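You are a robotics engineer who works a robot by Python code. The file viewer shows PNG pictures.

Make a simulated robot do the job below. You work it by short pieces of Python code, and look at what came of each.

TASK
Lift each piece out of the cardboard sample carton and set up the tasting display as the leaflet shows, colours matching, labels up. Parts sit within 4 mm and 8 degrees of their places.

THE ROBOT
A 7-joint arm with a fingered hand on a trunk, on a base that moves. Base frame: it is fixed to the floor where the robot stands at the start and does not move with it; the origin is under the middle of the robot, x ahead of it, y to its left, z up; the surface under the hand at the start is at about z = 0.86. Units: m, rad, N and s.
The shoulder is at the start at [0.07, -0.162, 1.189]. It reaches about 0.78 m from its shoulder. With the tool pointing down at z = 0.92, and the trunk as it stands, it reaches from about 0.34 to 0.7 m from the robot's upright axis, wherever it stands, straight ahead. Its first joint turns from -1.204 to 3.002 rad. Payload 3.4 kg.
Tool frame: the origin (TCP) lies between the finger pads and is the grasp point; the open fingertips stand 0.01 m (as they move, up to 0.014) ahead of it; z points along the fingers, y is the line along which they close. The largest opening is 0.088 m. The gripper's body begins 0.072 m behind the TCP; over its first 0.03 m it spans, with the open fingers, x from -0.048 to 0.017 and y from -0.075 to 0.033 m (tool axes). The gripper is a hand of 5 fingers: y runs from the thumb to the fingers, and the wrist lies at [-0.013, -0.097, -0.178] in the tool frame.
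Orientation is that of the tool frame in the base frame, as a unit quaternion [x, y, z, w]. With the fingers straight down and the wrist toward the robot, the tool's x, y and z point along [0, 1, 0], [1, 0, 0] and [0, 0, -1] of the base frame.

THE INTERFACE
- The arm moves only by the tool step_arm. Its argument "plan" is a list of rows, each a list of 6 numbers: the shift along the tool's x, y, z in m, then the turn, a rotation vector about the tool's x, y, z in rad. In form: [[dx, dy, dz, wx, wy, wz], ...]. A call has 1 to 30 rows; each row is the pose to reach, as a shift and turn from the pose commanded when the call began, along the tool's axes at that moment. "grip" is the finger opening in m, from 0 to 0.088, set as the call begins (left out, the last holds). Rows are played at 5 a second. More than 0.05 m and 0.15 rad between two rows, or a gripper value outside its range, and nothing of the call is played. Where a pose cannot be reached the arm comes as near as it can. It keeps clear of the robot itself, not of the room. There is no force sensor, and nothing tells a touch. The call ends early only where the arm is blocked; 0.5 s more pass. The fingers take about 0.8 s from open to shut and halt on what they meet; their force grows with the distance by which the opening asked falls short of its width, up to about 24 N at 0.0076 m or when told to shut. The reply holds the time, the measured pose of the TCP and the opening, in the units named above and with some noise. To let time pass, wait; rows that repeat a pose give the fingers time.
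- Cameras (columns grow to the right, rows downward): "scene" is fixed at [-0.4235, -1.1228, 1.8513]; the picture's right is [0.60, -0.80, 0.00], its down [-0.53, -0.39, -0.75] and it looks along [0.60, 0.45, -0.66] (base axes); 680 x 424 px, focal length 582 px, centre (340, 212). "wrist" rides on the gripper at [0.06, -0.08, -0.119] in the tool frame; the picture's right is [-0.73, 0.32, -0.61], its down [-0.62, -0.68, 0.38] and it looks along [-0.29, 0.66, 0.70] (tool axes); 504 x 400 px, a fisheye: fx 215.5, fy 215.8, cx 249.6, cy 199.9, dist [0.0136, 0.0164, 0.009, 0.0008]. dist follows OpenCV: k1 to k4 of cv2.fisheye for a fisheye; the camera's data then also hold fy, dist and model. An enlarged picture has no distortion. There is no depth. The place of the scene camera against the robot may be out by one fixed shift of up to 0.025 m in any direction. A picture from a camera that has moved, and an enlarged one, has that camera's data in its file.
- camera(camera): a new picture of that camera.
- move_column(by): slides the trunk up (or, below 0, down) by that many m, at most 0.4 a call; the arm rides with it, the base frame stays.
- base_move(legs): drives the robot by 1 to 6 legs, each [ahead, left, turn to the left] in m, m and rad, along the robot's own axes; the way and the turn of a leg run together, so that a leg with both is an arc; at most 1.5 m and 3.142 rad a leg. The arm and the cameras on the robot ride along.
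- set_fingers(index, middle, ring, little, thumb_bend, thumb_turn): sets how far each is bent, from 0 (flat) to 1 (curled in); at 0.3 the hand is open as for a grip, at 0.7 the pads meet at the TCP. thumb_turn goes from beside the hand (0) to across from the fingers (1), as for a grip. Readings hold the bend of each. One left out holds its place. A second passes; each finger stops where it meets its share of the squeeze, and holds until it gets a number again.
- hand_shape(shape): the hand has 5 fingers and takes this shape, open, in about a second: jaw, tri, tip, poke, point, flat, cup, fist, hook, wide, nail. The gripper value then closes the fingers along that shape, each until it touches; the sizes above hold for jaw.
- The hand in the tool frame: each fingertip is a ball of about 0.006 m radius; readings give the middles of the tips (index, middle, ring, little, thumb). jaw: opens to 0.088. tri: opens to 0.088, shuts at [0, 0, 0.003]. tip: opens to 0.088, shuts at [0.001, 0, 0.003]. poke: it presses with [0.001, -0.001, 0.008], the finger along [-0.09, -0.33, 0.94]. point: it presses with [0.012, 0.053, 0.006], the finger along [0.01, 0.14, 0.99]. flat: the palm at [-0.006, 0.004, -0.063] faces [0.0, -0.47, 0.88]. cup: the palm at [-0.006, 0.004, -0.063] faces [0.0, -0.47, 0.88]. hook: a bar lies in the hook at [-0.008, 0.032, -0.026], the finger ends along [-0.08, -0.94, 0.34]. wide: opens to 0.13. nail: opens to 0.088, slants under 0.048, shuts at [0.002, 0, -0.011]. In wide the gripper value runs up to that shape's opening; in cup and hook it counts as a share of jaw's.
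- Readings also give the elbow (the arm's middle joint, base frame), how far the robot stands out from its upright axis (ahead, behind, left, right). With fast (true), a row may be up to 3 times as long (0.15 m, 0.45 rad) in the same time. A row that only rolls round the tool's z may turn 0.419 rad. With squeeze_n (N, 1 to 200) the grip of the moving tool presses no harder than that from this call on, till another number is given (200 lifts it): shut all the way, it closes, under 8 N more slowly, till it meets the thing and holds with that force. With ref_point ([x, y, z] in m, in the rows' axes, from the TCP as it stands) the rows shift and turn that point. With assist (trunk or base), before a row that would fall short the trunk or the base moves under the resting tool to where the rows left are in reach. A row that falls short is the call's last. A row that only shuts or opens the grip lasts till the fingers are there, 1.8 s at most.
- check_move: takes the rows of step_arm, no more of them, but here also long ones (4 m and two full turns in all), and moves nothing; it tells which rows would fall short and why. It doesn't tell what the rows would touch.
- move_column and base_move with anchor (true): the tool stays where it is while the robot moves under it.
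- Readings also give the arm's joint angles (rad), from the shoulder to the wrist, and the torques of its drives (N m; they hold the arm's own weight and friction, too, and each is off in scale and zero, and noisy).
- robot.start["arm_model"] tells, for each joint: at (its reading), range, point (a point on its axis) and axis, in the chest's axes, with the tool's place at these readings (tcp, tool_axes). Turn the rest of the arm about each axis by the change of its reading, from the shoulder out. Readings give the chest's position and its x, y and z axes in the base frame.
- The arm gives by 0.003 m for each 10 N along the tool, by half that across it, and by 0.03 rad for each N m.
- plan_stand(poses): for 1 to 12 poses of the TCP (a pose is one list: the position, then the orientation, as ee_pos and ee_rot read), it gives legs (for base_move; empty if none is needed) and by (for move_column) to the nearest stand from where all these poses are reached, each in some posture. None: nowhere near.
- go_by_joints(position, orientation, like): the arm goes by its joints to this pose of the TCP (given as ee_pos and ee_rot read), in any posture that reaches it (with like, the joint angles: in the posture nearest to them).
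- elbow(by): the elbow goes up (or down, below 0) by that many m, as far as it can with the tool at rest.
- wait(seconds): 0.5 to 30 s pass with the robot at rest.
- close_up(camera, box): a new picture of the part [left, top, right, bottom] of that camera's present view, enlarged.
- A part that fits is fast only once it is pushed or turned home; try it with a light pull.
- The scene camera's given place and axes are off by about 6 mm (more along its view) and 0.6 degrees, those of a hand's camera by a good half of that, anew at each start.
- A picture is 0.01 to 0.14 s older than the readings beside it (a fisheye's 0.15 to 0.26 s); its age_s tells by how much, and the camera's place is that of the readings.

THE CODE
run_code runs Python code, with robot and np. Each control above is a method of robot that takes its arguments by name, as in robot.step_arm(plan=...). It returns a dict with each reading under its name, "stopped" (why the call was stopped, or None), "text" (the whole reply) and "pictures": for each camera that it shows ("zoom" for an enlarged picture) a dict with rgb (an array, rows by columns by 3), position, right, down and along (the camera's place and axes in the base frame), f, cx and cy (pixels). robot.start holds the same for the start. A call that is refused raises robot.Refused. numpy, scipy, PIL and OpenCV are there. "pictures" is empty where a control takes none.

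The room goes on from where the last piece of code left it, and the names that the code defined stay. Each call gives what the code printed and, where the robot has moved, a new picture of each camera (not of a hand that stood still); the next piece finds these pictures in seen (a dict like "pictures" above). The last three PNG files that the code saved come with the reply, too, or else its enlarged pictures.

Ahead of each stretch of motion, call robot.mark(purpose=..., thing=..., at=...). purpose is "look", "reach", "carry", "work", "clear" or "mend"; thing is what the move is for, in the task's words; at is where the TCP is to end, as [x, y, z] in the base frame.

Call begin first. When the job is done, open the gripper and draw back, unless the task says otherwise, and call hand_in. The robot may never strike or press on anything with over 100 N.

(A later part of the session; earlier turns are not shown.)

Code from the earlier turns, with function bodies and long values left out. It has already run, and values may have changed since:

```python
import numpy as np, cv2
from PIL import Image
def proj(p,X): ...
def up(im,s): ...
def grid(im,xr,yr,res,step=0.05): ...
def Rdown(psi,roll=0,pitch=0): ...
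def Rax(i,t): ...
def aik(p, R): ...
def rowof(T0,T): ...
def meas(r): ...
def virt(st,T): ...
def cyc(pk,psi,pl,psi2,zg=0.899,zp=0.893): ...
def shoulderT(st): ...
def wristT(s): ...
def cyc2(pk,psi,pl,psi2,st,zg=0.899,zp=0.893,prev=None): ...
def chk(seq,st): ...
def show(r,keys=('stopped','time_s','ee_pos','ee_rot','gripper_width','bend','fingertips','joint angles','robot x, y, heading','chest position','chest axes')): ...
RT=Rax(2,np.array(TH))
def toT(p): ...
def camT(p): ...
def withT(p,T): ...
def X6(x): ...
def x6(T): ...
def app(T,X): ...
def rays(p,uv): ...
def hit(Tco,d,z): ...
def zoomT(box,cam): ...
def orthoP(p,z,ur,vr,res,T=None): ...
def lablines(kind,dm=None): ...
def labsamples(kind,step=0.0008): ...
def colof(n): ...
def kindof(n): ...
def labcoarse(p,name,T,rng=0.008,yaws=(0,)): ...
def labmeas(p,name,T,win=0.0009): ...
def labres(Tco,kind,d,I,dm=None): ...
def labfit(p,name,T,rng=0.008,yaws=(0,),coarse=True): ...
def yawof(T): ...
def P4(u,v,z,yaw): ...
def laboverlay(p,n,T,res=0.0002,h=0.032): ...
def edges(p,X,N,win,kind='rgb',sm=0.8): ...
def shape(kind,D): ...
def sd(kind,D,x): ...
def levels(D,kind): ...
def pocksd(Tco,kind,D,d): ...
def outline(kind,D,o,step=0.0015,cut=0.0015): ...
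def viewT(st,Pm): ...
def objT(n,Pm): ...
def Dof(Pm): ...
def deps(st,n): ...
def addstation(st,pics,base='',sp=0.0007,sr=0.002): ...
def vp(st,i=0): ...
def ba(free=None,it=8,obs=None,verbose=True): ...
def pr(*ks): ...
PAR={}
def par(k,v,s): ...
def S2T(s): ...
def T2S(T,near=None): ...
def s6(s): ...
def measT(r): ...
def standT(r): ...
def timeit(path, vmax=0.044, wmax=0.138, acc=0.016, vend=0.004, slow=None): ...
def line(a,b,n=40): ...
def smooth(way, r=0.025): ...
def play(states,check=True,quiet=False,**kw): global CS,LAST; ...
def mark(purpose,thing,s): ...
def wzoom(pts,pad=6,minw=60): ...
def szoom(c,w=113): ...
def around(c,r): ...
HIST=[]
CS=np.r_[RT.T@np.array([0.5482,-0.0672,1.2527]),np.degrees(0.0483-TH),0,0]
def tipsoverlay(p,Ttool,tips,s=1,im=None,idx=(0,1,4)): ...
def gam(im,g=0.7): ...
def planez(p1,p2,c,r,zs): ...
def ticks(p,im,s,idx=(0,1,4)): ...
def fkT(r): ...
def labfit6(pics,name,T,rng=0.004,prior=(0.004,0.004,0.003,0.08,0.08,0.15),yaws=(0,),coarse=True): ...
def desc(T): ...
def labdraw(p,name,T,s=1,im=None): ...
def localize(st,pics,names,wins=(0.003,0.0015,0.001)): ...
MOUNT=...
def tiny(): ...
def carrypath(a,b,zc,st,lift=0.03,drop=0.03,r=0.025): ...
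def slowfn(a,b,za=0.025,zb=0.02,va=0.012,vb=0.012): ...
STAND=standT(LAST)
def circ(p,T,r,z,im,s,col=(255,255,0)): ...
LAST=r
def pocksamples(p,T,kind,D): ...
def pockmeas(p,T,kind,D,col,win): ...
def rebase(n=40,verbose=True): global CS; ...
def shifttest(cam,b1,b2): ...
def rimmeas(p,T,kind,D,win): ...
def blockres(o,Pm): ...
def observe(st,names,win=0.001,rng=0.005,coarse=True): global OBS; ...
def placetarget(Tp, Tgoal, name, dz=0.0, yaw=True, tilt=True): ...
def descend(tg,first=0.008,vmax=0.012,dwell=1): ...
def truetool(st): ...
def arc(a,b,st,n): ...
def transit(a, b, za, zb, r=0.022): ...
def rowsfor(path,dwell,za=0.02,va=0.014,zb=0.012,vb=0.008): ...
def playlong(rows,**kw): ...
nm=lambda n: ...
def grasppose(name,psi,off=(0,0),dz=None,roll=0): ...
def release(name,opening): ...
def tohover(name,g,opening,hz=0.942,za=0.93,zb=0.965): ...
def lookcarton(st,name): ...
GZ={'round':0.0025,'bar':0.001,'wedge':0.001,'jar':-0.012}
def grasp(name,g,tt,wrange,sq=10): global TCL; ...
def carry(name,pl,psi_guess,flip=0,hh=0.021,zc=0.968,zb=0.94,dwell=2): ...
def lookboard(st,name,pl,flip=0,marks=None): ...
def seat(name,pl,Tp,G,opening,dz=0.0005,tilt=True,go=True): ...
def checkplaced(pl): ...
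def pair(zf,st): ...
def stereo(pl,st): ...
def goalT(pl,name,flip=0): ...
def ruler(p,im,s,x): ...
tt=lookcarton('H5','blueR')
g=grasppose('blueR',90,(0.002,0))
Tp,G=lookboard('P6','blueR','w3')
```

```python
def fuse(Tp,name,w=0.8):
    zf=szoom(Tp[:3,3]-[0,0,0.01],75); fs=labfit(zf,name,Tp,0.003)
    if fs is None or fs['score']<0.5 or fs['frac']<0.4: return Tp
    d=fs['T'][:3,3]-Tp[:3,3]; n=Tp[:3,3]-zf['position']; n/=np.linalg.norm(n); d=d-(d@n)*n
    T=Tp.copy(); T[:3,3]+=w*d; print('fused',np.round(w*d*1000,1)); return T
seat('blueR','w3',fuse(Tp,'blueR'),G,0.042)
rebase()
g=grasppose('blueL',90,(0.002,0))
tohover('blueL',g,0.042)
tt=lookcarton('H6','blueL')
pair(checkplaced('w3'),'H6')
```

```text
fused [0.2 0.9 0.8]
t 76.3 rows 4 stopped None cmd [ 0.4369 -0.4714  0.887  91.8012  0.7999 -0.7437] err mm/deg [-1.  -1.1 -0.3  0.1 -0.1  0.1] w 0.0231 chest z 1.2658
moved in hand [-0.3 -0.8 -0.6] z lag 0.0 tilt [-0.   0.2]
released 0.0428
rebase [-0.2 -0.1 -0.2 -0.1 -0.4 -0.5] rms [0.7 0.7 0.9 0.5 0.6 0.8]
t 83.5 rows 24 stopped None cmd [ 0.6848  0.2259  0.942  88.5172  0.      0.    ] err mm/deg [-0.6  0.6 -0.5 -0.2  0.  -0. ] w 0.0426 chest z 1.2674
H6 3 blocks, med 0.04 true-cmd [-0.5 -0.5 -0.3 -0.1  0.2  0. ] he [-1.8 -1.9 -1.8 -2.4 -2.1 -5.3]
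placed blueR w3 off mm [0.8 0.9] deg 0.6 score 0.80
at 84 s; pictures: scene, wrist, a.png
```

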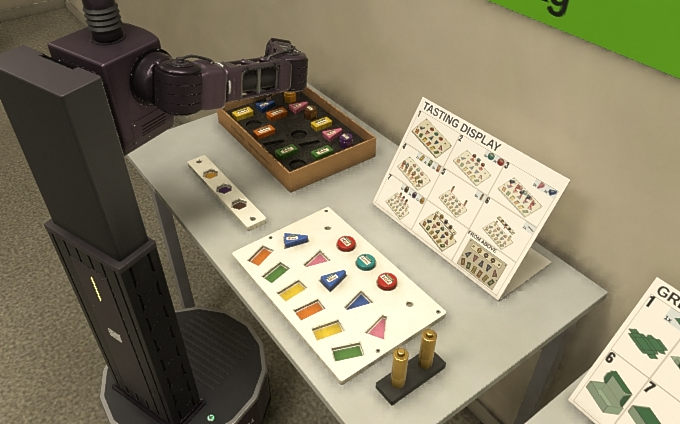

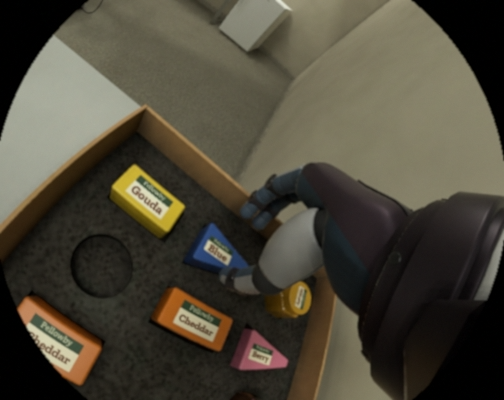

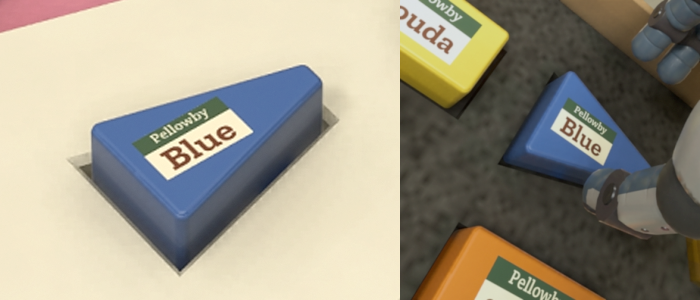

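```python
def rowsfor(path,dwell,za=0.02,va=0.014,zb=0.012,vb=0.008):
    for vm,wm,ac in ((0.044,0.138,0.016),(0.048,0.147,0.018),(0.049,0.148,0.024)):
        rows=timeit(path,vmax=vm,wmax=wm,acc=ac,slow=slowfn(path[0],path[-1],za,zb,va,vb),vend=0.002)
        if len(rows)+dwell<=30: break
    dwell=max(0,min(dwell,30-len(rows)))
    return np.vstack([rows]+[rows[-1:]]*dwell)
def dry(seqs):
    # coarse dry run of several paths from the present pose
    S=[]
    for path,n in seqs: S+=[path[i] for i in np.linspace(0,len(path)-1,n+1).astype(int)[1:]]
    return robot.check_move(plan=[rowof(S2T(CS),S2T(s)) for s in S])['text'].split('\n')[0][:200]
g=grasppose('blueL',90,(0.002,0)); G=goalT('w4','blueL'); h=np.r_[G[0,3]-0.002,G[1,3],0.908,-90,0,0]
path=transit(g,h,0.97,0.94); print(len(rowsfor(path,2,0.018,0.012)), 'max u',path[:,0].max())
print(dry([(line(CS,g),1),(path,24),(line(h,h-[0,0,0.021,0,0,0]),1)]))
print(np.round(path[::60,:4],3))
pw=withT(zoomT([130,110,300,260],'wrist'),viewT('H6',PAR))
Image.fromarray(gam(grid(orthoP(pw,0.921,(0.56,0.72),(0.2,0.32),0.0004),(0.56,0.72),(0.2,0.32),0.0004,0.02))).save('a.png')
```

```text
30 max u 0.7019079774189392
every row is in reach
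[[  0.685   0.226   0.903  88.534]
 [  0.685   0.224   0.96   88.043]
 [  0.69    0.194   0.97   79.007]
 [  0.695   0.155   0.97   68.265]
 [  0.699   0.113   0.97   57.523]
 [  0.702   0.067   0.97   46.781]
 [  0.702   0.02    0.97   36.039]
 [  0.699  -0.03    0.97   25.297]
 [  0.692  -0.082   0.97   14.555]
 [  0.682  -0.135   0.97    3.813]
 [  0.669  -0.188   0.97   -6.929]
 [  0.651  -0.241   0.97  -17.671]
 [  0.63   -0.293   0.969 -28.413]
 [  0.605  -0.344   0.964 -39.155]
 [  0.577  -0.393   0.959 -49.897]
 [  0.546  -0.439   0.954 -60.639]
 [  0.513  -0.483   0.949 -71.381]
 [  0.478  -0.523   0.944 -82.123]
 [  0.451  -0.55    0.924 -90.   ]]
at 84 s; pictures: scene, wrist, a.png
```

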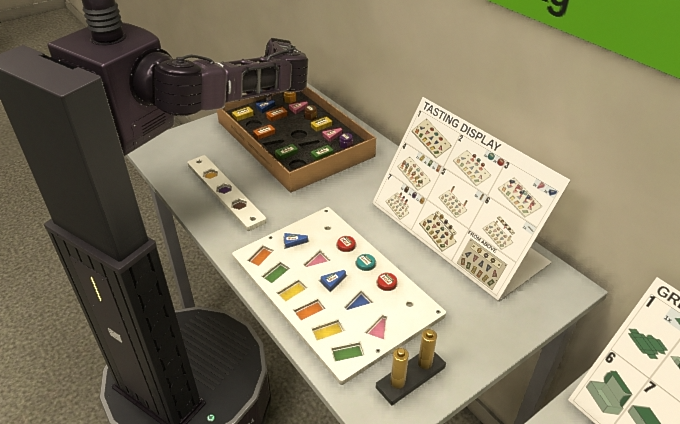

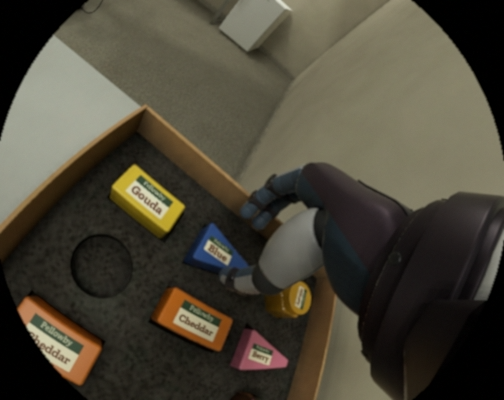

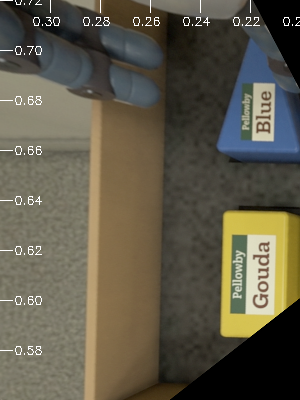

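```python
def lookboard2(st,name,pl,flip=0,marks=None):
    if len(HIST)>0 and NROWS_DWELL<2:
        global LAST
        LAST=robot.wait(seconds=0.5)
    Tp,G=lookboard(st,name,pl,flip,marks); return fuse(Tp,name),G
_playlong=playlong
def playlong(rows,**kw):
    global NROWS_DWELL
    NROWS_DWELL=int(np.sum(np.all(rows==rows[-1],axis=1)))-1
    return _playlong(rows,**kw)
p,f=grasp('blueL',g,tt,(0.02,0.033))
carry('blueL','w4',-90,zc=0.968); print(NROWS_DWELL,LAST['joint angles'])
Tp,G=lookboard2('P7','blueL','w4')
```

```text
t 84.8 rows 5 stopped None cmd [ 0.6851  0.2265  0.9036 88.6803  0.      0.    ] err mm/deg [-0.6 -0.2 -1.1  0.2  0.1 -0.1] w 0.0426 chest z 1.2678
grip 0.0258 [[0.0074, 0.0189, 0.0025], [-0.0069, 0.0151, 0.003], [0.001, -0.0194, 0.002]]
after closing pos [683.9 223.2 901.1] yaw -1.4 tilt(u,v) [0.  0.3] score 0.77 in hand [ 2.5 -1.7  1.2]
t 93.1 rows 30 stopped None cmd [  0.4507  -0.5522   0.9075 -89.66     0.       0.    ] err mm/deg [-0.9 -0.6 -0.4  0.   0.1  0. ] w 0.0226 chest z 1.2715
2 [1.272, 2.044, -2.185, 1.916, 0.616, -1.033, 2.334]
P7 5 blocks, med 0.04 true-cmd [0.7 1.3 0.6 0.1 0.1 0. ] he [-2.  -1.8 -2.1 -2.4 -1.9 -5.2]
wrist pos [ 458.4 -550.5  906.5] yaw 179.8 tilt(u,v) [ 1.  -1.6] [95] 0.06 0.62 in hand [ 7.  -0.3  1.5]
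scene pos [ 445.3 -549.5  906.8] yaw -179.5 tilt(u,v) [ 1.  -1.6] 0.21 0.28
goal  pos [ 452.7 -550.7  885.2] yaw -180.0 tilt(u,v) [0. 0.]
at 93 s; pictures: scene, wrist, a.png
```

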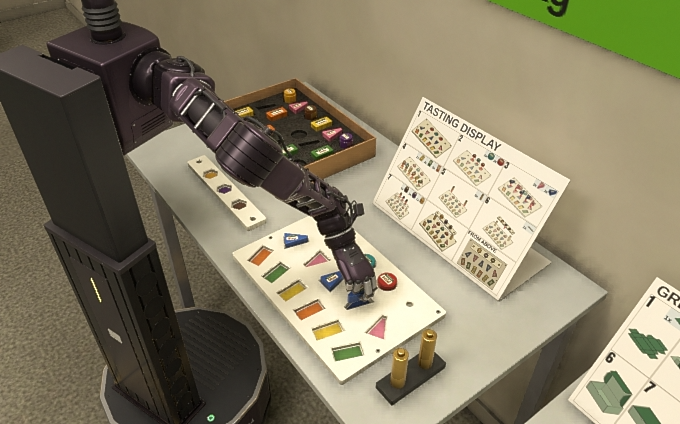

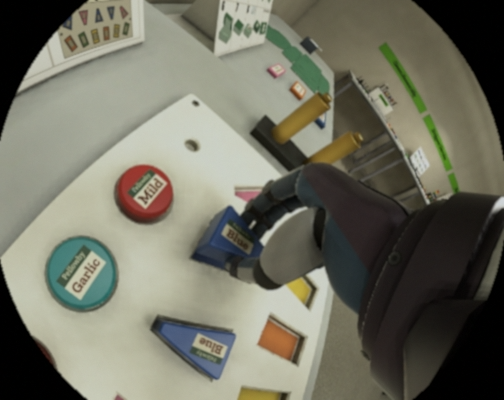

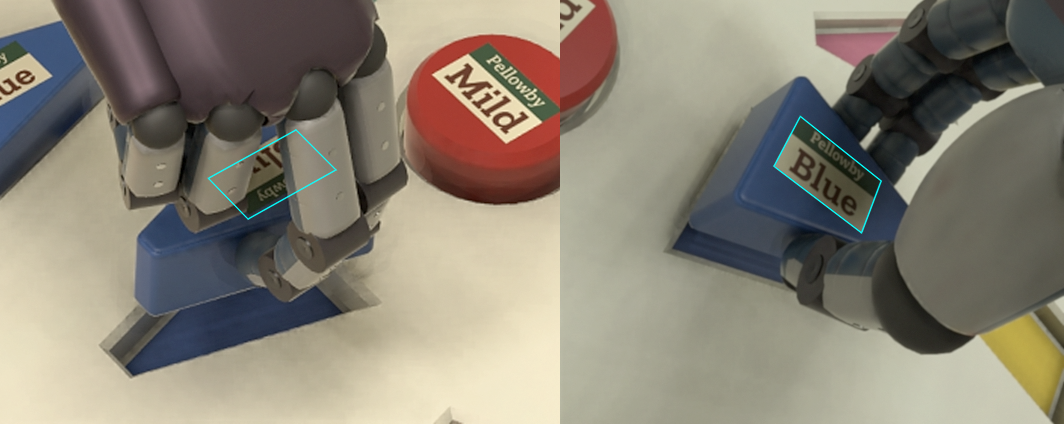

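```python
def remeasure(st,name,Tp):
    p=withT(wzoom(around(measT(LAST)[:3,3],0.036)),viewT(st,PAR)); f=labfit6([p],name,Tp,0.003,yaws=(-2,0,2)); print('again',desc(f['T']),f['n'],'%.2f'%f['score']); return f['T']
Tp2=remeasure('P7','blueL',Tp)
seat('blueL','w4',Tp2,G,0.040,go=False)
Image.fromarray(gam(np.hstack([szoom(G[:3,3],75)['rgb'][:,60:620],wzoom(around(G[:3,3],0.036))['rgb'][40:464]]),0.8)).save('a.png')
```

```text
again pos [ 458.3 -550.6  906.4] yaw 179.7 tilt(u,v) [ 1.1 -1.6] [96] 0.61
t 94.1 rows 4 stopped None cmd [  0.4451  -0.5523   0.8866 -89.3393   1.104   -1.6258] err mm/deg [ 0.1 -1.3  0.6  0.1  0.1  0.2] w 0.0219 chest z 1.2715
moved in hand [0.2 0.9 0.1] z lag 1.0 tilt [0.5 0.2]
at 94 s; pictures: scene, wrist, a.png
```

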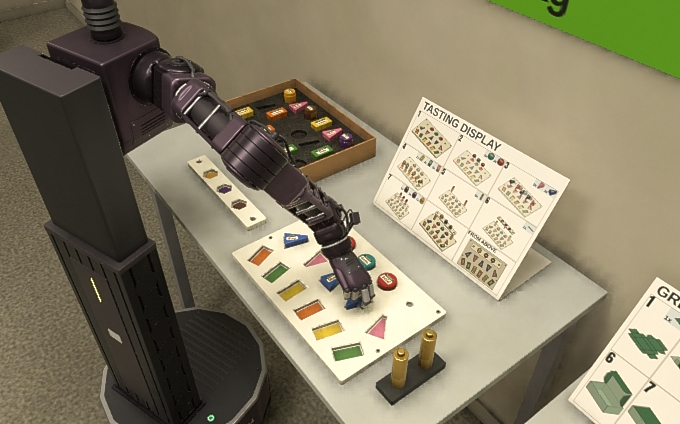

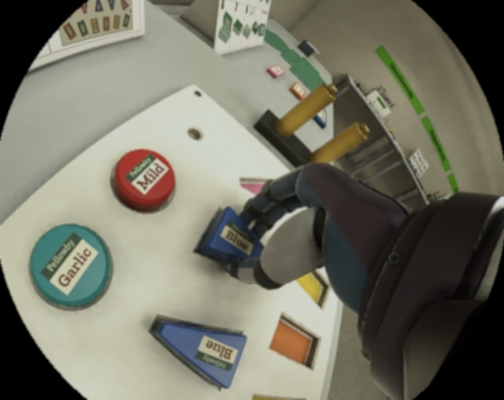

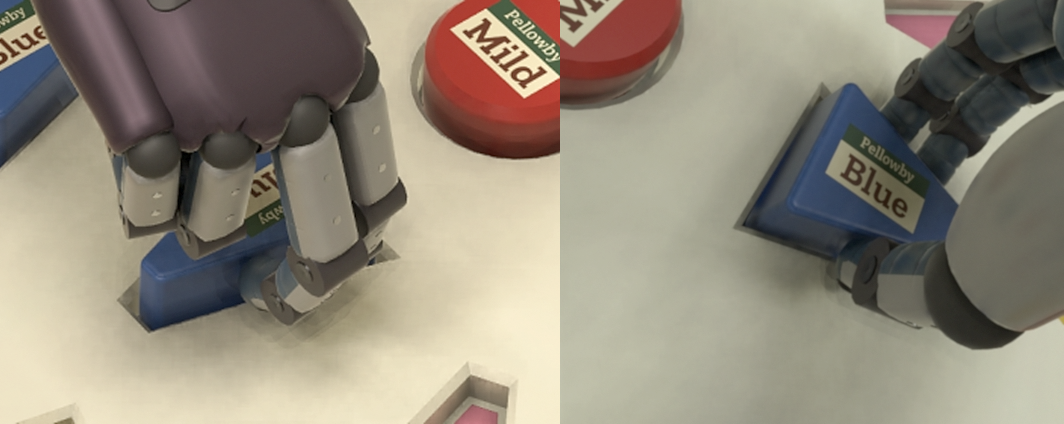

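```python
release('blueL',0.038)
def plancheck(name,pl,psi,psi2,roll=0,off=0.0,flip=0,za=0.93):
    g=grasppose(name,psi,(off,0),roll=roll); hv=g.copy(); hv[2]=0.942
    G=goalT(pl,name,flip); h=np.r_[G[0,3],G[1,3],0.908,psi2,roll,0]
    p1=transit(CS,hv,za,0.965); p2=transit(g,h,0.968,0.94)
    return dry([(p1,11),(line(hv,g),1),(p2,14),(line(h,h-[0,0,0.021,0,0,0]),1)])
for psi in (-90,-82,-75):
    for roll in (0,8):
        print(psi,roll,plancheck('berryR','w5',psi,psi+30,roll))
print(plancheck('berryL','w2',90,-90)); print(plancheck('berryR','w2',90,-90)); print(plancheck('berryR','w5',90,120))
tiny()
```

```text
released 0.0394
-90 0 would fall short: row 8, 9, 10, 11, 12, 13, 14, 15, 16 (row 8: joint 1, 2, 7 at its end (1 is at the shoulder); short by 0.017 m and 0.0 rad; another posture of the arm reaches the last pose; with ass
-90 8 would fall short: row 6, 7, 8, 9, 10, 11, 12, 13, 14, 15, 16, 17 (row 6: joint 6, 7 at its end (1 is at the shoulder); short by 0.052 m and 0.017 rad; another posture of the arm reaches the last pose;
-82 0 would fall short: row 8, 9, 10, 11, 12, 13, 14, 15, 16 (row 8: joint 1, 2 at its end (1 is at the shoulder); short by 0.011 m and 0.0 rad; another posture of the arm reaches the last pose; with assist
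-82 8 would fall short: row 7, 8, 9, 10, 11, 12, 13, 14, 15, 16 (row 7: joint 6, 7 at its end (1 is at the shoulder); short by 0.052 m and 0.017 rad; another posture of the arm reaches the last pose; with a
-75 0 would fall short: row 8, 9, 10, 11, 12, 13, 14, 15, 16 (row 8: joint 1, 2 at its end (1 is at the shoulder); short by 0.006 m and 0.0 rad; another posture of the arm reaches the last pose; with assist
-75 8 would fall short: row 9, 10, 11, 12, 13, 14, 15, 16 (row 9: joint 1, 2, 7 at its end (1 is at the shoulder); short by 0.061 m and 0.035 rad; another posture of the arm reaches the last pose; with assi
would fall short: row 22, 23, 24, 25, 26, 27 (row 22: joint 3, 6 at its end (1 is at the shoulder); short by 0.011 m and 0.052 rad; another posture of the arm reaches the last pose; with assist the ro
every row is in reach
would fall short: row 15, 16, 17, 18, 19, 20, 21, 22, 23, 24, 25, 26, 27 (row 15: joint 3, 6 at its end (1 is at the shoulder); short by 0.026 m and 2.932 rad; no clear posture reaches the last pose f
at 95 s; pictures: scene, wrist, t.png
```

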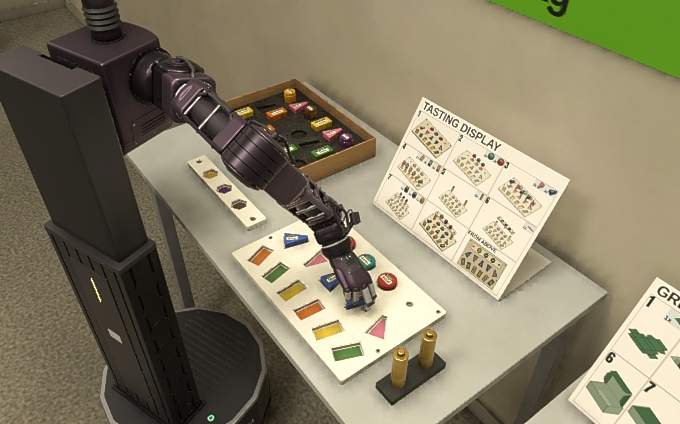

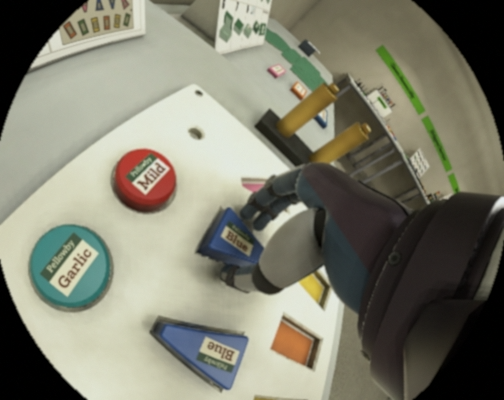

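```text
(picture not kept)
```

```python
PHI=np.radians(np.arange(-180,180,3.))
def sols(s,st=None,mmin=0.02):
    st=standT(LAST) if st is None else st
    T=S2T(s); c=np.array([st[0],st[1],st[3]]); Rc=Rax(2,np.array(np.radians(st[2])))
    r=aik(Rc.T@(T[:3,3]-c),Rc.T@T[:3,:3])
    if r is None: return []
    Q,m,El=r; El=El@Rc.T+c; n=len(PHI); out=[]
    for b in range(4):
        k=np.where(m[b*n:(b+1)*n]>mmin)[0]
        if len(k)==0: continue
        for seg in np.split(k,np.where(np.diff(k)>1)[0]+1):
            i=b*n+seg[np.argmax(m[b*n+seg])]; out.append((b,int(np.degrees(PHI[seg[0]])),int(np.degrees(PHI[seg[-1]])),round(float(m[i]),2),np.round(Q[i],2),np.round(El[i],2)))
    return out
def ps(tag,s,st=None):
    print(tag,np.round(s[:5],3))
    for o in sols(s,st): print('    ',*o)
print(LAST['joint angles'],RT.T@np.array(LAST['elbow']))
ps('now',CS)
for psi in (-90,-75): ps('berryR',grasppose('berryR',psi))
ps('berryL',grasppose('berryL',90)); ps('berryR',grasppose('berryR',90))
ps('w5',np.r_[objT('w5',PAR)[:2,3],0.89,-60,0,0]); ps('w2',np.r_[objT('w2',PAR)[:2,3],0.89,-90,0,0]); ps('w5',np.r_[objT('w5',PAR)[:2,3],0.89,120,0,0])
```

```text
[1.312, 2.0, -2.306, 1.885, 0.515, -1.007, 2.452] [ 0.28157242 -0.46830407  1.2806    ]
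now [  0.445  -0.552   0.887 -89.339   1.104]
     0 -180 -168 0.08 [-1.08  0.7   0.79  1.87  0.36 -1.32  1.75] [ 0.18 -0.42  1.15]
     0 -87 84 0.45 [ 0.93  0.36  2.11  1.87 -0.52 -0.96 -0.65] [ 0.53 -0.21  1.09]
     0 177 177 0.04 [-1.11  0.72  0.77  1.87  0.38 -1.31  1.79] [ 0.18 -0.43  1.16]
     1 -180 -171 0.08 [-1.08  0.7   0.79  1.87 -2.78  1.32 -1.39] [ 0.18 -0.42  1.15]
     1 -81 -75 0.05 [ 0.17  0.15  1.57  1.87  2.81  1.35 -2.91] [ 0.36 -0.21  0.97]
     1 -48 27 0.24 [0.89 0.34 2.09 1.87 2.62 0.98 2.54] [ 0.53 -0.21  1.08]
     1 81 93 0.12 [ 2.74  1.29  1.99  1.87 -2.75  0.71  0.06] [ 0.42 -0.44  1.32]
     1 177 177 0.04 [-1.11  0.72  0.77  1.87 -2.76  1.31 -1.35] [ 0.18 -0.43  1.16]
     2 -180 -171 0.09 [ 2.07  2.45 -2.36  1.87  0.36 -1.32  1.75] [ 0.18 -0.42  1.15]
     2 66 84 0.25 [-0.9   1.96 -0.86  1.87  0.26 -0.64 -2.74] [ 0.47 -0.41  1.32]
     2 102 177 0.36 [ 1.09  1.92 -2.21  1.87  0.52 -0.94  2.6 ] [ 0.31 -0.47  1.3 ]
     3 -180 -171 0.08 [ 2.07  2.45 -2.36  1.87 -2.78  1.32 -1.39] [ 0.18 -0.42  1.15]
     3 81 177 0.24 [ 1.26  1.97 -2.29  1.87 -2.62  0.98 -0.64] [ 0.29 -0.47  1.28]
berryR [  0.756  -0.026   0.903 -91.833   0.   ]
     1 45 54 0.05 [ 1.49 -0.35  2.47  0.78  0.15  1.15 -1.03] [0.53 0.02 1.23]
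berryR [  0.756  -0.026   0.903 -76.833   0.   ]
     0 129 138 0.09 [ 1.56  0.16 -2.48  1.02  1.68 -1.33  2.54] [ 0.59 -0.09  1.25]
     1 129 138 0.09 [ 1.56  0.16 -2.48  1.02 -1.47  1.33 -0.6 ] [ 0.59 -0.09  1.25]
berryL [ 0.761  0.158  0.903 88.284  0.   ]
     0 -180 54 0.17 [ 1.24  0.16 -1.61  0.52  2.09 -0.86 -1.13] [ 0.57 -0.08  1.17]
     0 144 177 0.17 [ 1.34  0.13 -2.08  0.52  2.64 -0.77 -1.26] [ 0.57 -0.07  1.19]
     1 -180 -72 0.17 [ 1.24  0.16 -1.61  0.52 -1.05  0.86  2.01] [ 0.57 -0.08  1.17]
     1 -29 54 0.15 [ 1.4  -0.25  2.4   0.52  1.6   1.01  1.39] [ 0.55 -0.01  1.2 ]
     1 129 177 0.17 [ 1.39  0.09 -2.34  0.52 -0.18  0.74  1.78] [ 0.57 -0.07  1.2 ]
berryR [ 0.756 -0.026  0.903 88.167  0.   ]
     0 -180 -129 0.53 [ 1.12  0.74 -1.45  1.09  1.97 -0.89 -1.14] [ 0.56 -0.26  1.17]
     0 29 51 0.16 [ 1.54 -0.1   2.37  1.09 -1.38 -1.26 -2.35] [ 0.57 -0.05  1.24]
     0 144 177 0.63 [ 1.26  0.74 -1.73  1.09  2.2  -0.78 -1.22] [ 0.57 -0.26  1.19]
     1 -180 -129 0.53 [ 1.12  0.74 -1.45  1.09 -1.17  0.89  2.  ] [ 0.56 -0.26  1.17]
     1 29 51 0.16 [ 1.54 -0.1   2.37  1.09  1.76  1.26  0.79] [ 0.57 -0.05  1.24]
     1 129 177 0.67 [ 1.32  0.73 -1.87  1.09 -0.82  0.74  1.87] [ 0.57 -0.25  1.2 ]
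w5 [  0.434  -0.634   0.89  -60.      0.   ]
     0 -180 75 0.58 [ 2.32  1.34  1.99  1.52 -0.71 -0.6  -2.32] [ 0.43 -0.43  1.29]
     1 -180 -126 0.35 [-0.8   0.51  1.17  1.52 -2.52  0.98 -2.64] [ 0.18 -0.38  1.09]
     1 -33 75 0.44 [2.19 1.32 2.07 1.52 2.42 0.62 0.87] [ 0.44 -0.43  1.29]
     2 -180 -171 0.08 [ 2.03  2.49 -2.17  1.52  0.72 -0.77  0.86] [ 0.17 -0.42  1.16]
     2 57 90 0.57 [-0.54  1.78 -1.35  1.52 -0.69 -0.55 -2.43] [ 0.41 -0.44  1.3 ]
     2 102 177 0.25 [ 1.71  2.3  -2.32  1.52  0.69 -0.54  1.29] [ 0.19 -0.45  1.23]
     3 -180 -171 0.08 [ 2.03  2.49 -2.17  1.52 -2.42  0.77 -2.28] [ 0.17 -0.42  1.16]
     3 57 99 0.43 [-0.69  1.79 -1.25  1.52  2.44  0.57  0.77] [ 0.42 -0.44  1.3 ]
     3 126 177 0.25 [ 1.71  2.3  -2.32  1.52 -2.45  0.54 -1.85] [ 0.19 -0.45  1.23]
w2 [  0.453  -0.396   0.89  -90.      0.   ]
     0 -63 36 0.22 [ 1.03 -0.16  2.1   2.29 -0.49 -0.94 -0.49] [ 0.52 -0.05  1.1 ]
     1 -63 -54 0.08 [ 0.37 -0.31  1.5   2.29  2.56  1.34 -2.91] [ 0.37 -0.06  0.99]
     1 -29 9 0.22 [ 0.99 -0.18  2.07  2.29  2.64  0.96  2.71] [ 0.51 -0.05  1.09]
     1 117 123 0.11 [ 2.7   1.42  2.38  2.29 -2.56  1.31 -0.03] [ 0.42 -0.44  1.29]
     2 93 105 0.12 [-1.04  1.99 -0.39  2.29  0.57 -1.12 -2.85] [ 0.49 -0.39  1.31]
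     3 93 129 0.22 [-0.89  1.87 -0.44  2.29 -2.56  1.2   0.15] [ 0.46 -0.42  1.3 ]
w5 [  0.434  -0.634   0.89  120.      0.   ]
at 95 s; pictures: none, as the robot has not moved
```

```python
Tt=measT(LAST); off=truetool('P7')[:3,3]-S2T(HIST[-3][1])[:3,3]; print(off); Tt[:3,3]+=off
zs_=szoom(Tt[:3,3]+[0,0,0.025],70); s=2
im=up(zs_['rgb'],s)
for y in np.arange(0.0,0.051,0.01):
    for z in np.arange(-0.07,0.011,0.01):
        uv=(proj(zs_,app(Tt,np.array([-0.014,y,z])))+0.5)*s-0.5; cv2.circle(im,tuple(np.round(uv).astype(int)),2,(255,0,0) if abs(z)<1e-6 or abs(y)<1e-6 else (0,255,255),-1)
Image.fromarray(gam(im[:,300:1100],0.7)).save('a.png'); print(LAST['fingertips'],LAST['bend'])
# carton walls from the first scene mosaic
pS=vp('S0'); 
b=grid(orthoP(pS,0.921,(0.78,0.85),(-0.16,0.3),0.0004),(0.78,0.85),(-0.16,0.3),0.0004,0.02)
c=grid(orthoP(vp('W1',1),0.921,(0.78,0.85),(-0.16,0.3),0.0004),(0.78,0.85),(-0.16,0.3),0.0004,0.02)
Image.fromarray(gam(np.vstack([b,c]))).save('b.png'); print(desc(objT('berryR',PAR)),desc(objT('berryL',PAR)),desc(objT('fig',PAR)),desc(objT('chutney',PAR)))
```

```text
[0.00165404 0.00194116 0.00096936]
[[0.0074, 0.0251, 0.0027], [-0.0079, 0.0255, 0.0038], [-0.0207, -0.0045, -0.0485], [-0.0307, -0.006, -0.0527], [0.0004, -0.0262, 0.0017]] [0.53, 0.53, 0.96, 0.97, 0.51, 1.0]
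pos [756.1 -26.  902.6] yaw -1.8 tilt(u,v) [0. 0.] pos [760.6 158.3 902.6] yaw -1.7 tilt(u,v) [0. 0.] pos [765.6 -86.9 918.6] yaw -1.6 tilt(u,v) [0. 0.] pos [771.3  99.5 918.6] yaw -1.5 tilt(u,v) [0. 0.]
at 95 s; pictures: a.png, b.png
```

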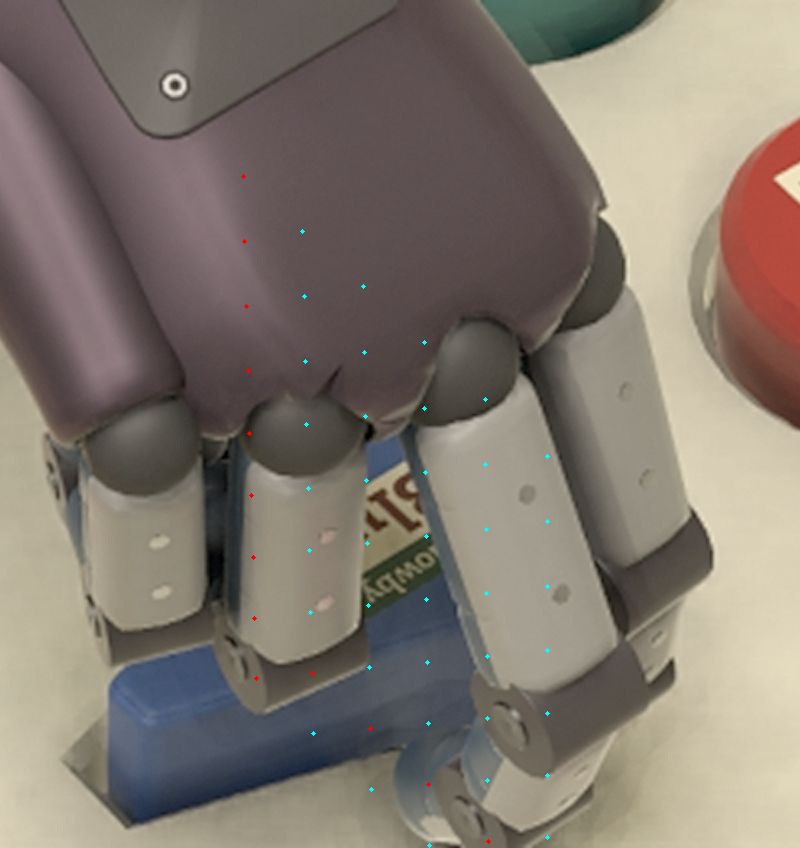

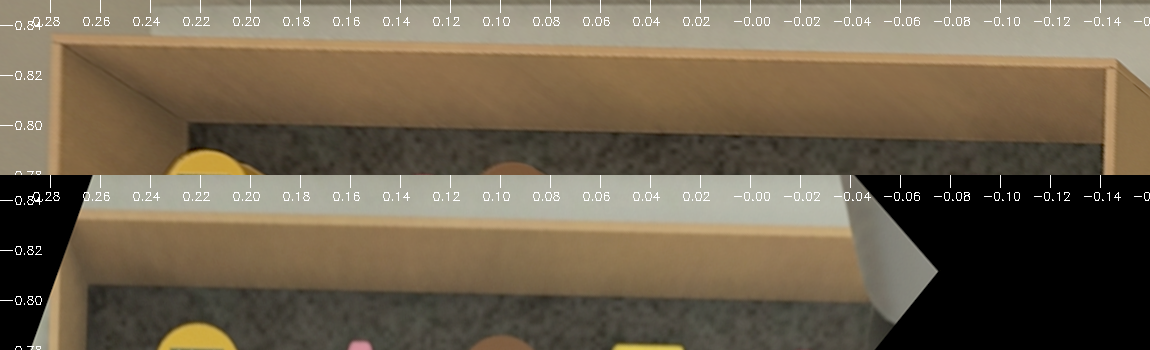

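```python
print(plancheck('berryL','w5',0,30,off=0.0095))
ps('w5',np.r_[objT('w5',PAR)[:2,3]+[0.008,0.005],0.887,30,0,0]); ps('berryL',grasppose('berryL',0,(0.0095,0)))
tiny()
```

```text
would fall short: row 8, 9, 10, 11, 12, 13, 14, 15, 16 (row 8: joint 1, 2 at its end (1 is at the shoulder); short by 0.06 m and 0.105 rad; another posture of the arm reaches the last pose; with assis
w5 [ 0.442 -0.629  0.887 30.     0.   ]
berryL [ 0.77   0.158  0.903 -1.716  0.   ]
     0 -180 -69 0.28 [ 1.24  0.14 -1.7   0.98  0.7  -1.13  1.53] [ 0.57 -0.08  1.17]
     0 129 177 0.44 [ 1.41  0.08 -2.1   0.98  0.98 -0.98  1.69] [ 0.57 -0.06  1.21]
     1 -180 -150 0.28 [ 1.24  0.14 -1.7   0.98 -2.44  1.13 -1.61] [ 0.57 -0.08  1.17]
     1 -99 -69 0.16 [ 0.72 -0.24 -0.21  0.98  2.69  1.23 -2.42] [ 0.47 -0.01  1.07]
     1 129 177 0.44 [ 1.41  0.08 -2.1   0.98 -2.16  0.98 -1.45] [ 0.57 -0.06  1.21]
at 95 s; pictures: scene, wrist, t.png
```

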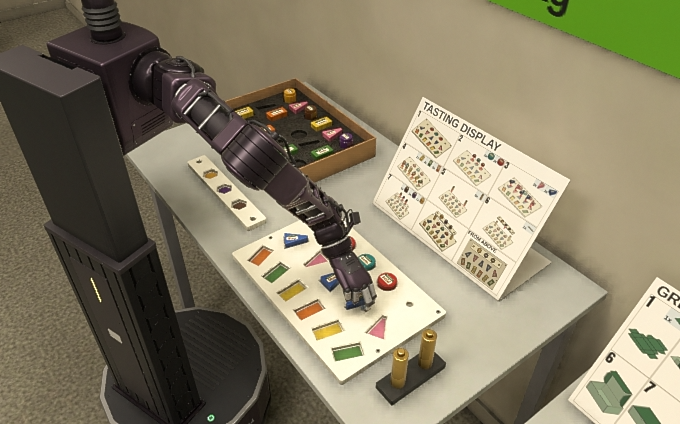

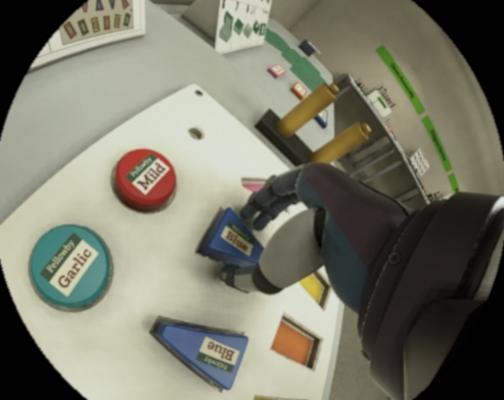

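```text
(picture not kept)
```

```python
def transit(a,b,za,zb,r=0.022,turn=(0,1),bul=0.0):
    a,b=s6(a),s6(b); a1=a.copy(); a1[2]=max(za,a[2]); b1=b.copy(); b1[2]=max(zb,b[2])
    ts=np.linspace(0,1,25)[1:]; mid=arc(a1,b1,STAND,ts); hi=max(a1[2],b1[2])
    for t,m in zip(ts,mid):
        w=wristT(m)[:2]
        m[3:]=a[3:]+(b[3:]-a[3:])*np.clip((t-turn[0])/(turn[1]-turn[0]),0,1)
        m[:2]+=w-wristT(m)[:2]; m[0]+=bul*4*t*(1-t)
        m[2]=hi-(hi-b1[2])*np.clip((t-0.65)/0.35,0,1)-(hi-a1[2])*np.clip((0.35-t)/0.35,0,1)
    return smooth([a,a1]+mid+[b],r)
def plancheck(name,pl,psi,psi2,roll=0,off=0.0,flip=0,za=0.93,k1={},k2={}):
    g=grasppose(name,psi,(off,0),roll=roll); hv=g.copy(); hv[2]=0.942
    G=goalT(pl,name,flip); h=np.r_[app(G,np.array([off,0,0]))[:2],0.908,psi2,roll,0]
    p1=transit(CS,hv,za,0.965,**k1); p2=transit(g,h,0.968,0.94,**k2)
    return dry([(p1,13),(line(hv,g),1),(p2,14),(line(h,h-[0,0,0.021,0,0,0]),1)])[:130]+' | rows %d %d maxu %.2f'%(len(rowsfor(p1,1)),len(rowsfor(p2,2)),max(p1[p1[:,1]<-0.25,0].max(),p2[p2[:,1]<-0.25,0].max()))
for roll in (0,-10):
  for k1 in (dict(turn=(0,0.5)),dict(turn=(0,0.35)),dict(turn=(0,0.5),bul=0.04),dict(bul=0.05)):
    print(roll,k1,plancheck('berryL','w5',0,30,roll,off=0.0095,k1=k1))
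ps('w5',np.r_[objT('w5',PAR)[:2,3]+[0.008,0.005],0.887,30,-10,0]); tiny()
```

```text
0 {'turn': (0, 0.5)} every row is in reach | rows 25 28 maxu 0.65
0 {'turn': (0, 0.35)} every row is in reach | rows 27 28 maxu 0.64
0 {'turn': (0, 0.5), 'bul': 0.04} every row is in reach | rows 25 28 maxu 0.69
0 {'bul': 0.05} would fall short: row 9, 10, 11, 12, 13, 14, 15, 16, 17, 18 (row 9: joint 1, 2 at its end (1 is at the shoulder); short by 0.038 m | rows 25 28 maxu 0.70
-10 {'turn': (0, 0.5)} every row is in reach | rows 26 28 maxu 0.65
-10 {'turn': (0, 0.35)} every row is in reach | rows 28 28 maxu 0.65
-10 {'turn': (0, 0.5), 'bul': 0.04} every row is in reach | rows 26 28 maxu 0.69
-10 {'bul': 0.05} would fall short: row 9, 10, 11, 12, 13, 14, 15, 16, 17, 18 (row 9: joint 1, 2 at its end (1 is at the shoulder); short by 0.058 m | rows 25 28 maxu 0.69
w5 [  0.442  -0.629   0.887  30.    -10.   ]
     0 -180 -144 0.23 [-0.92  0.83  1.05  0.82  1.95 -1.17 -1.81] [ 0.23 -0.44  1.15]
     0 51 66 0.21 [-0.77  1.5  -1.23  0.82 -1.88 -1.2  -2.66] [ 0.36 -0.46  1.23]
     0 165 177 0.13 [-1.02  0.88  0.93  0.82  2.16 -1.09 -1.86] [ 0.23 -0.45  1.16]
     1 -180 -144 0.23 [-0.92  0.83  1.05  0.82 -1.19  1.17  1.33] [ 0.23 -0.44  1.15]
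     1 51 66 0.21 [-0.77  1.5  -1.23  0.82  1.26  1.2   0.48] [ 0.36 -0.46  1.23]
     1 165 177 0.13 [-1.02  0.88  0.93  0.82 -0.98  1.09  1.28] [ 0.23 -0.45  1.16]
     2 -180 -144 0.29 [ 2.15  2.28 -2.18  0.82  2.11 -1.11 -1.84] [ 0.23 -0.44  1.16]
     2 57 69 0.23 [ 2.14  1.65  2.19  0.82 -1.93 -1.18 -2.66] [ 0.36 -0.46  1.23]
     2 144 177 0.31 [ 2.1   2.25 -2.24  0.82  2.22 -1.08 -1.87] [ 0.24 -0.45  1.17]
     3 -180 -144 0.29 [ 2.15  2.28 -2.18  0.82 -1.03  1.11  1.3 ] [ 0.23 -0.44  1.16]
     3 57 69 0.23 [2.14 1.65 2.19 0.82 1.21 1.18 0.49] [ 0.36 -0.46  1.23]
     3 144 177 0.31 [ 2.1   2.25 -2.24  0.82 -0.92  1.08  1.27] [ 0.24 -0.45  1.17]
at 95 s; pictures: scene, wrist, t.png
```

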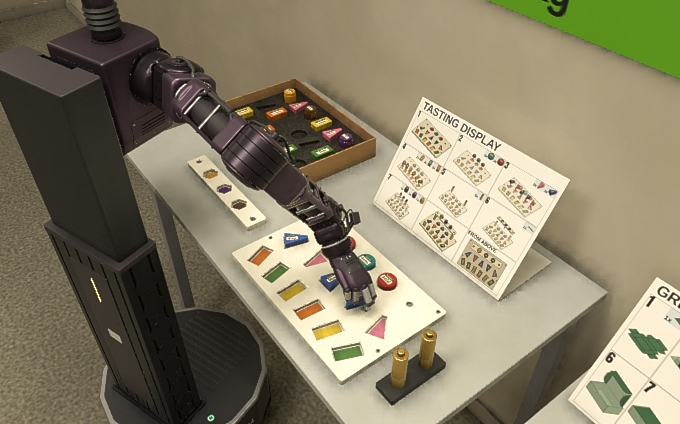

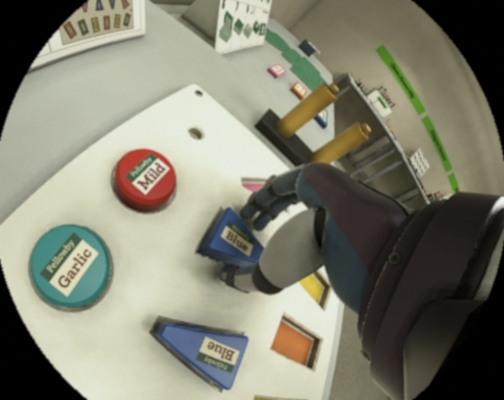

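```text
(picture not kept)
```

```python
def grasppose(name,psi,off=(0,0),dz=None,roll=0):
    T=objT(name,PAR); k=kindof(name); p=app(T,np.array([off[0],off[1],GZ[k] if dz is None else dz]))
    R=Rdown(np.radians(yawof(T)+psi),np.radians(roll)); p[:2]-=0.007*R[:2,2]
    return np.r_[p,yawof(T)+psi,roll,0]
def tohover(name,g,opening,hz=0.942,za=0.93,zb=0.965,**k):
    h=g.copy(); h[2]=hz; mark('reach',nm(name),g)
    return playlong(rowsfor(transit(CS,h,za,zb,**k),2),grip=opening)
rebase()
g=grasppose('berryL',0,(0.0095,0),roll=-7)
tohover('berryL',g,0.063,turn=(0,0.5))
tt=lookcarton('H7','berryL'); print(LAST['fingertips'],LAST['joint angles'])
pair(checkplaced('w4'),'H7')
```

```text
rebase [ 0.1 -0.1  0.  -0.2  0.1  0.3] rms [0.7 0.7 0.9 0.5 0.6 0.7]
t 101.7 rows 26 stopped None cmd [ 0.7701  0.1589  0.942  -1.716  -7.      0.    ] err mm/deg [ 1.6  0.2  0.7  0.2 -0.2  0.1] w 0.0611 chest z 1.268
H7 3 blocks, med 0.03 true-cmd [ 0.6  0.5  0.7  0.2 -0.1  0. ] he [-2.  -1.6 -2.  -2.6 -1.8 -5. ]
[[0.0073, 0.0365, 0.0033], [-0.0069, 0.0376, 0.0027], [-0.0207, -0.0051, -0.0473], [-0.03, -0.0072, -0.0525], [-0.0004, -0.0377, 0.0019]] [1.442, 0.07, -1.941, 0.995, 0.963, -1.203, 1.527]
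placed blueL w4 off mm [1.4 0.8] deg 1.5 score 0.79
at 102 s; pictures: scene, wrist, a.png
```

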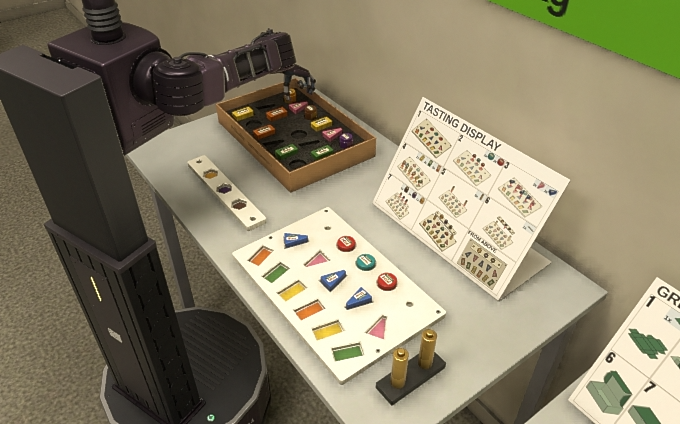

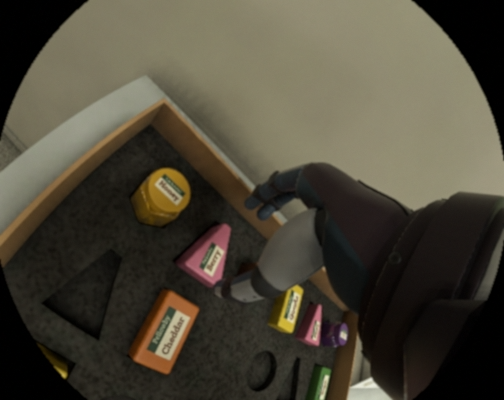

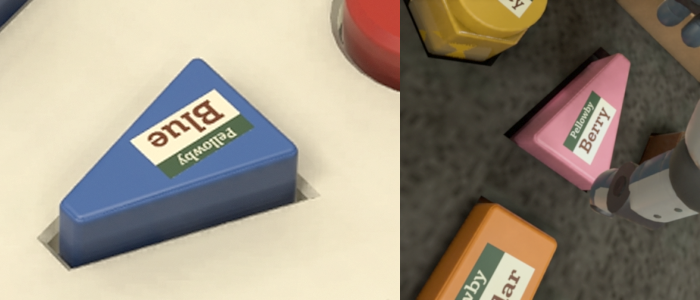

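```python
Tt=truetool('H7'); zs_=szoom(Tt[:3,3]+[0,0,0.0],62); s=1.6
im=tipsoverlay(zs_,Tt,LAST['fingertips'],s)
for y in np.arange(-0.06,0.061,0.01):
    for z in np.arange(-0.03,0.011,0.01):
        if abs(y)<0.025: continue
        x=-0.0145 if y>0 else -0.008
        uv=(proj(zs_,app(Tt,np.array([x,y,z])))+0.5)*s-0.5; cv2.circle(im,tuple(np.round(uv).astype(int)),2,(255,0,0) if abs(z)<1e-6 else (0,255,255),-1)
Image.fromarray(gam(im,0.6)).save('a.png')
```

```text
at 102 s; pictures: a.png
```

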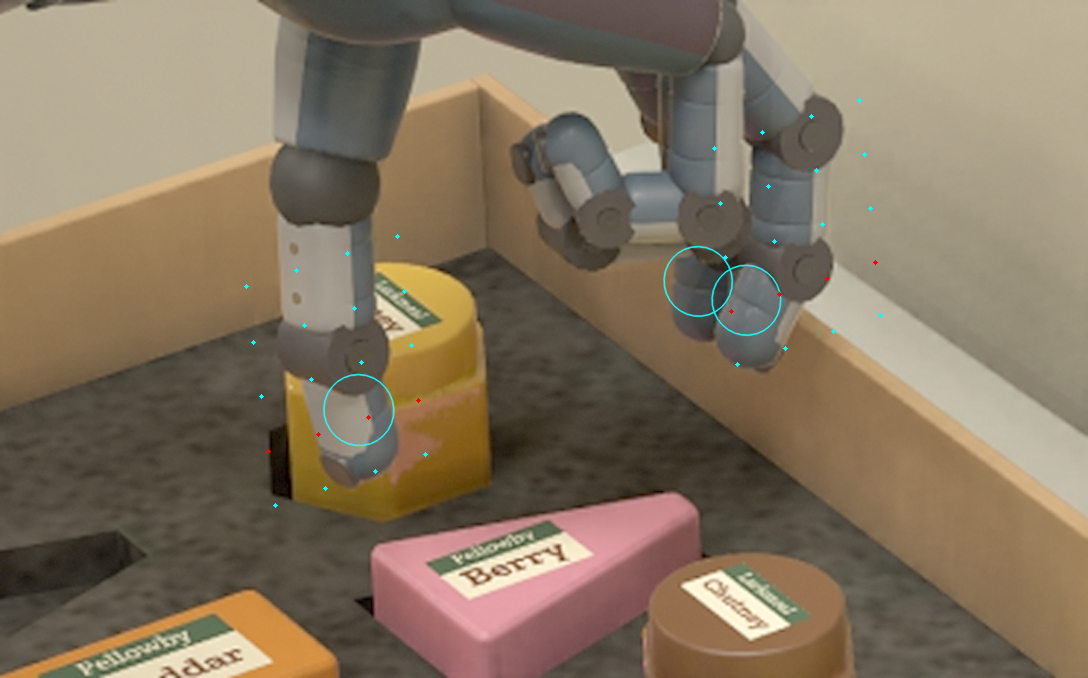

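```python
g=grasppose('berryL',0,(0.0095,0),roll=-7)
p,f=grasp('berryL',g,tt,(0.046,0.058))
Image.fromarray(gam(np.hstack([szoom(g[:3],70)['rgb'][:,60:620],labdraw(p,'berryL',f['T'])[40:464]]),0.7)).save('a.png')
```

```text
t 103.0 rows 5 stopped None cmd [ 0.7698  0.1583  0.9023 -1.8142 -7.      0.    ] err mm/deg [-0.2  0.1  0.5  0.3 -0.2 -0. ] w 0.0611 chest z 1.268
grip 0.0491 [[0.0077, 0.034, 0.0035], [-0.0085, 0.0233, 0.0037], [0.0003, -0.0345, 0.0028]]
after closing pos [763.1 158.7 900.9] yaw -0.8 tilt(u,v) [-0.1 -0.2] score 0.79 in hand [ 0.8 -8.2  1.2]
at 104 s; pictures: scene, wrist, a.png
```

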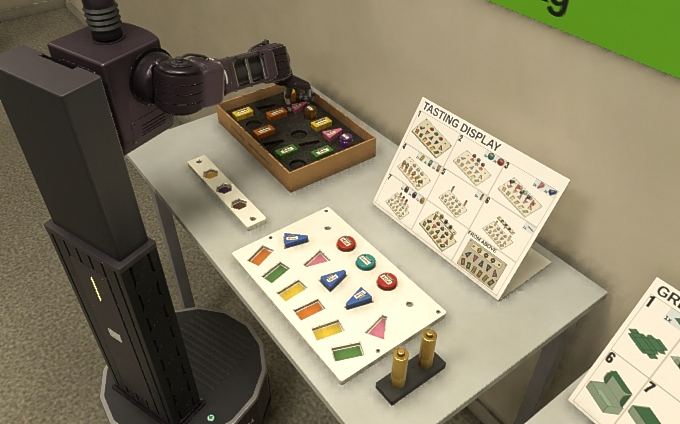

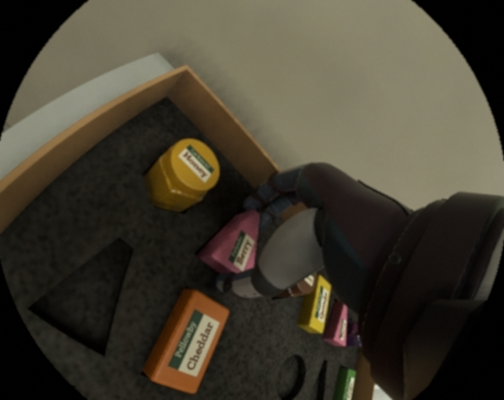

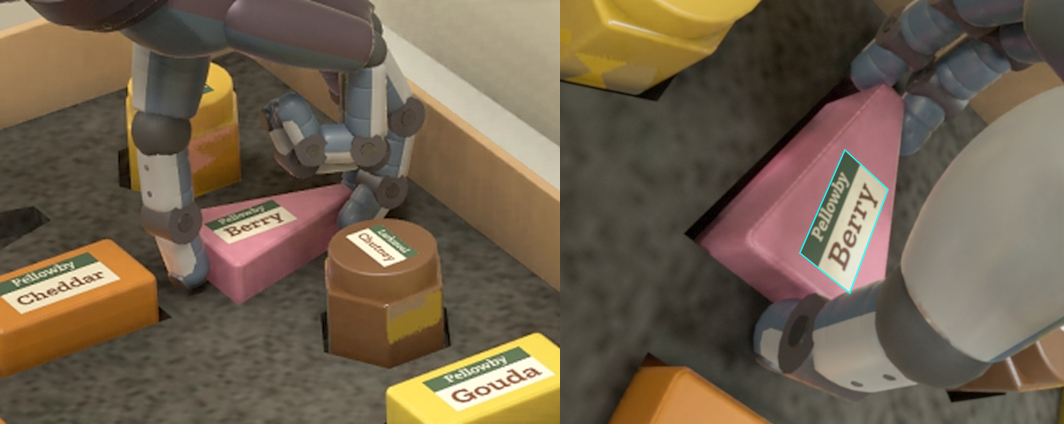

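```python
def carry(name,pl,psi_guess,flip=0,hh=0.021,zc=0.968,zb=0.94,dwell=2,**k):
    Tl=S2T(CS)@MOUNT@X6(PAR['he'])@TCL
    h=placetarget(Tl,goalT(pl,name,flip),name,dz=hh,tilt=False); h[3]=psi_guess+(h[3]-psi_guess+180)%360-180; h[4:]=CS[4:]
    e=h.copy(); e[2]-=hh; mark('carry',nm(name),e)
    return playlong(rowsfor(transit(CS,h,zc,zb,**k),dwell,za=0.018,va=0.012))
carry('berryL','w5',30); print(NROWS_DWELL,LAST['joint angles'],LAST['fingertips'])
Tp,G=lookboard2('P8','berryL','w5')
```

```text
t 111.5 rows 28 stopped None cmd [ 0.4425 -0.63    0.9073 29.1911 -7.      0.    ] err mm/deg [ 0.9 -0.2 -0.2  0.2 -0.2 -0. ] w 0.0 chest z 1.2686
2 [0.258, 1.555, -2.389, 0.853, 1.342, 1.299, 0.527] [[0.008, 0.0016, 0.0029], [-0.0078, 0.0008, 0.0027], [-0.0212, -0.0041, -0.0545], [-0.0305, -0.0047, -0.058], [0.0, -0.0012, 0.0015]]
P8 8 blocks, med 0.03 true-cmd [ 1.6  1.1  0.2  0.3 -0.2 -0.1] he [-1.8 -1.9 -2.3 -2.6 -1.8 -5. ]
wrist pos [ 438.5 -634.5  908.6] yaw 42.4 tilt(u,v) [-6.1 10.2] [25] 0.47 0.26 in hand [-2.2 -7.7 -0.9]
scene pos [ 438.4 -631.9  908.1] yaw 50.1 tilt(u,v) [-6.1 10.2] -0.18 0.20
goal  pos [ 434.7 -633.7  885.3] yaw 30.1 tilt(u,v) [0. 0.]
at 112 s; pictures: scene, wrist, a.png
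```

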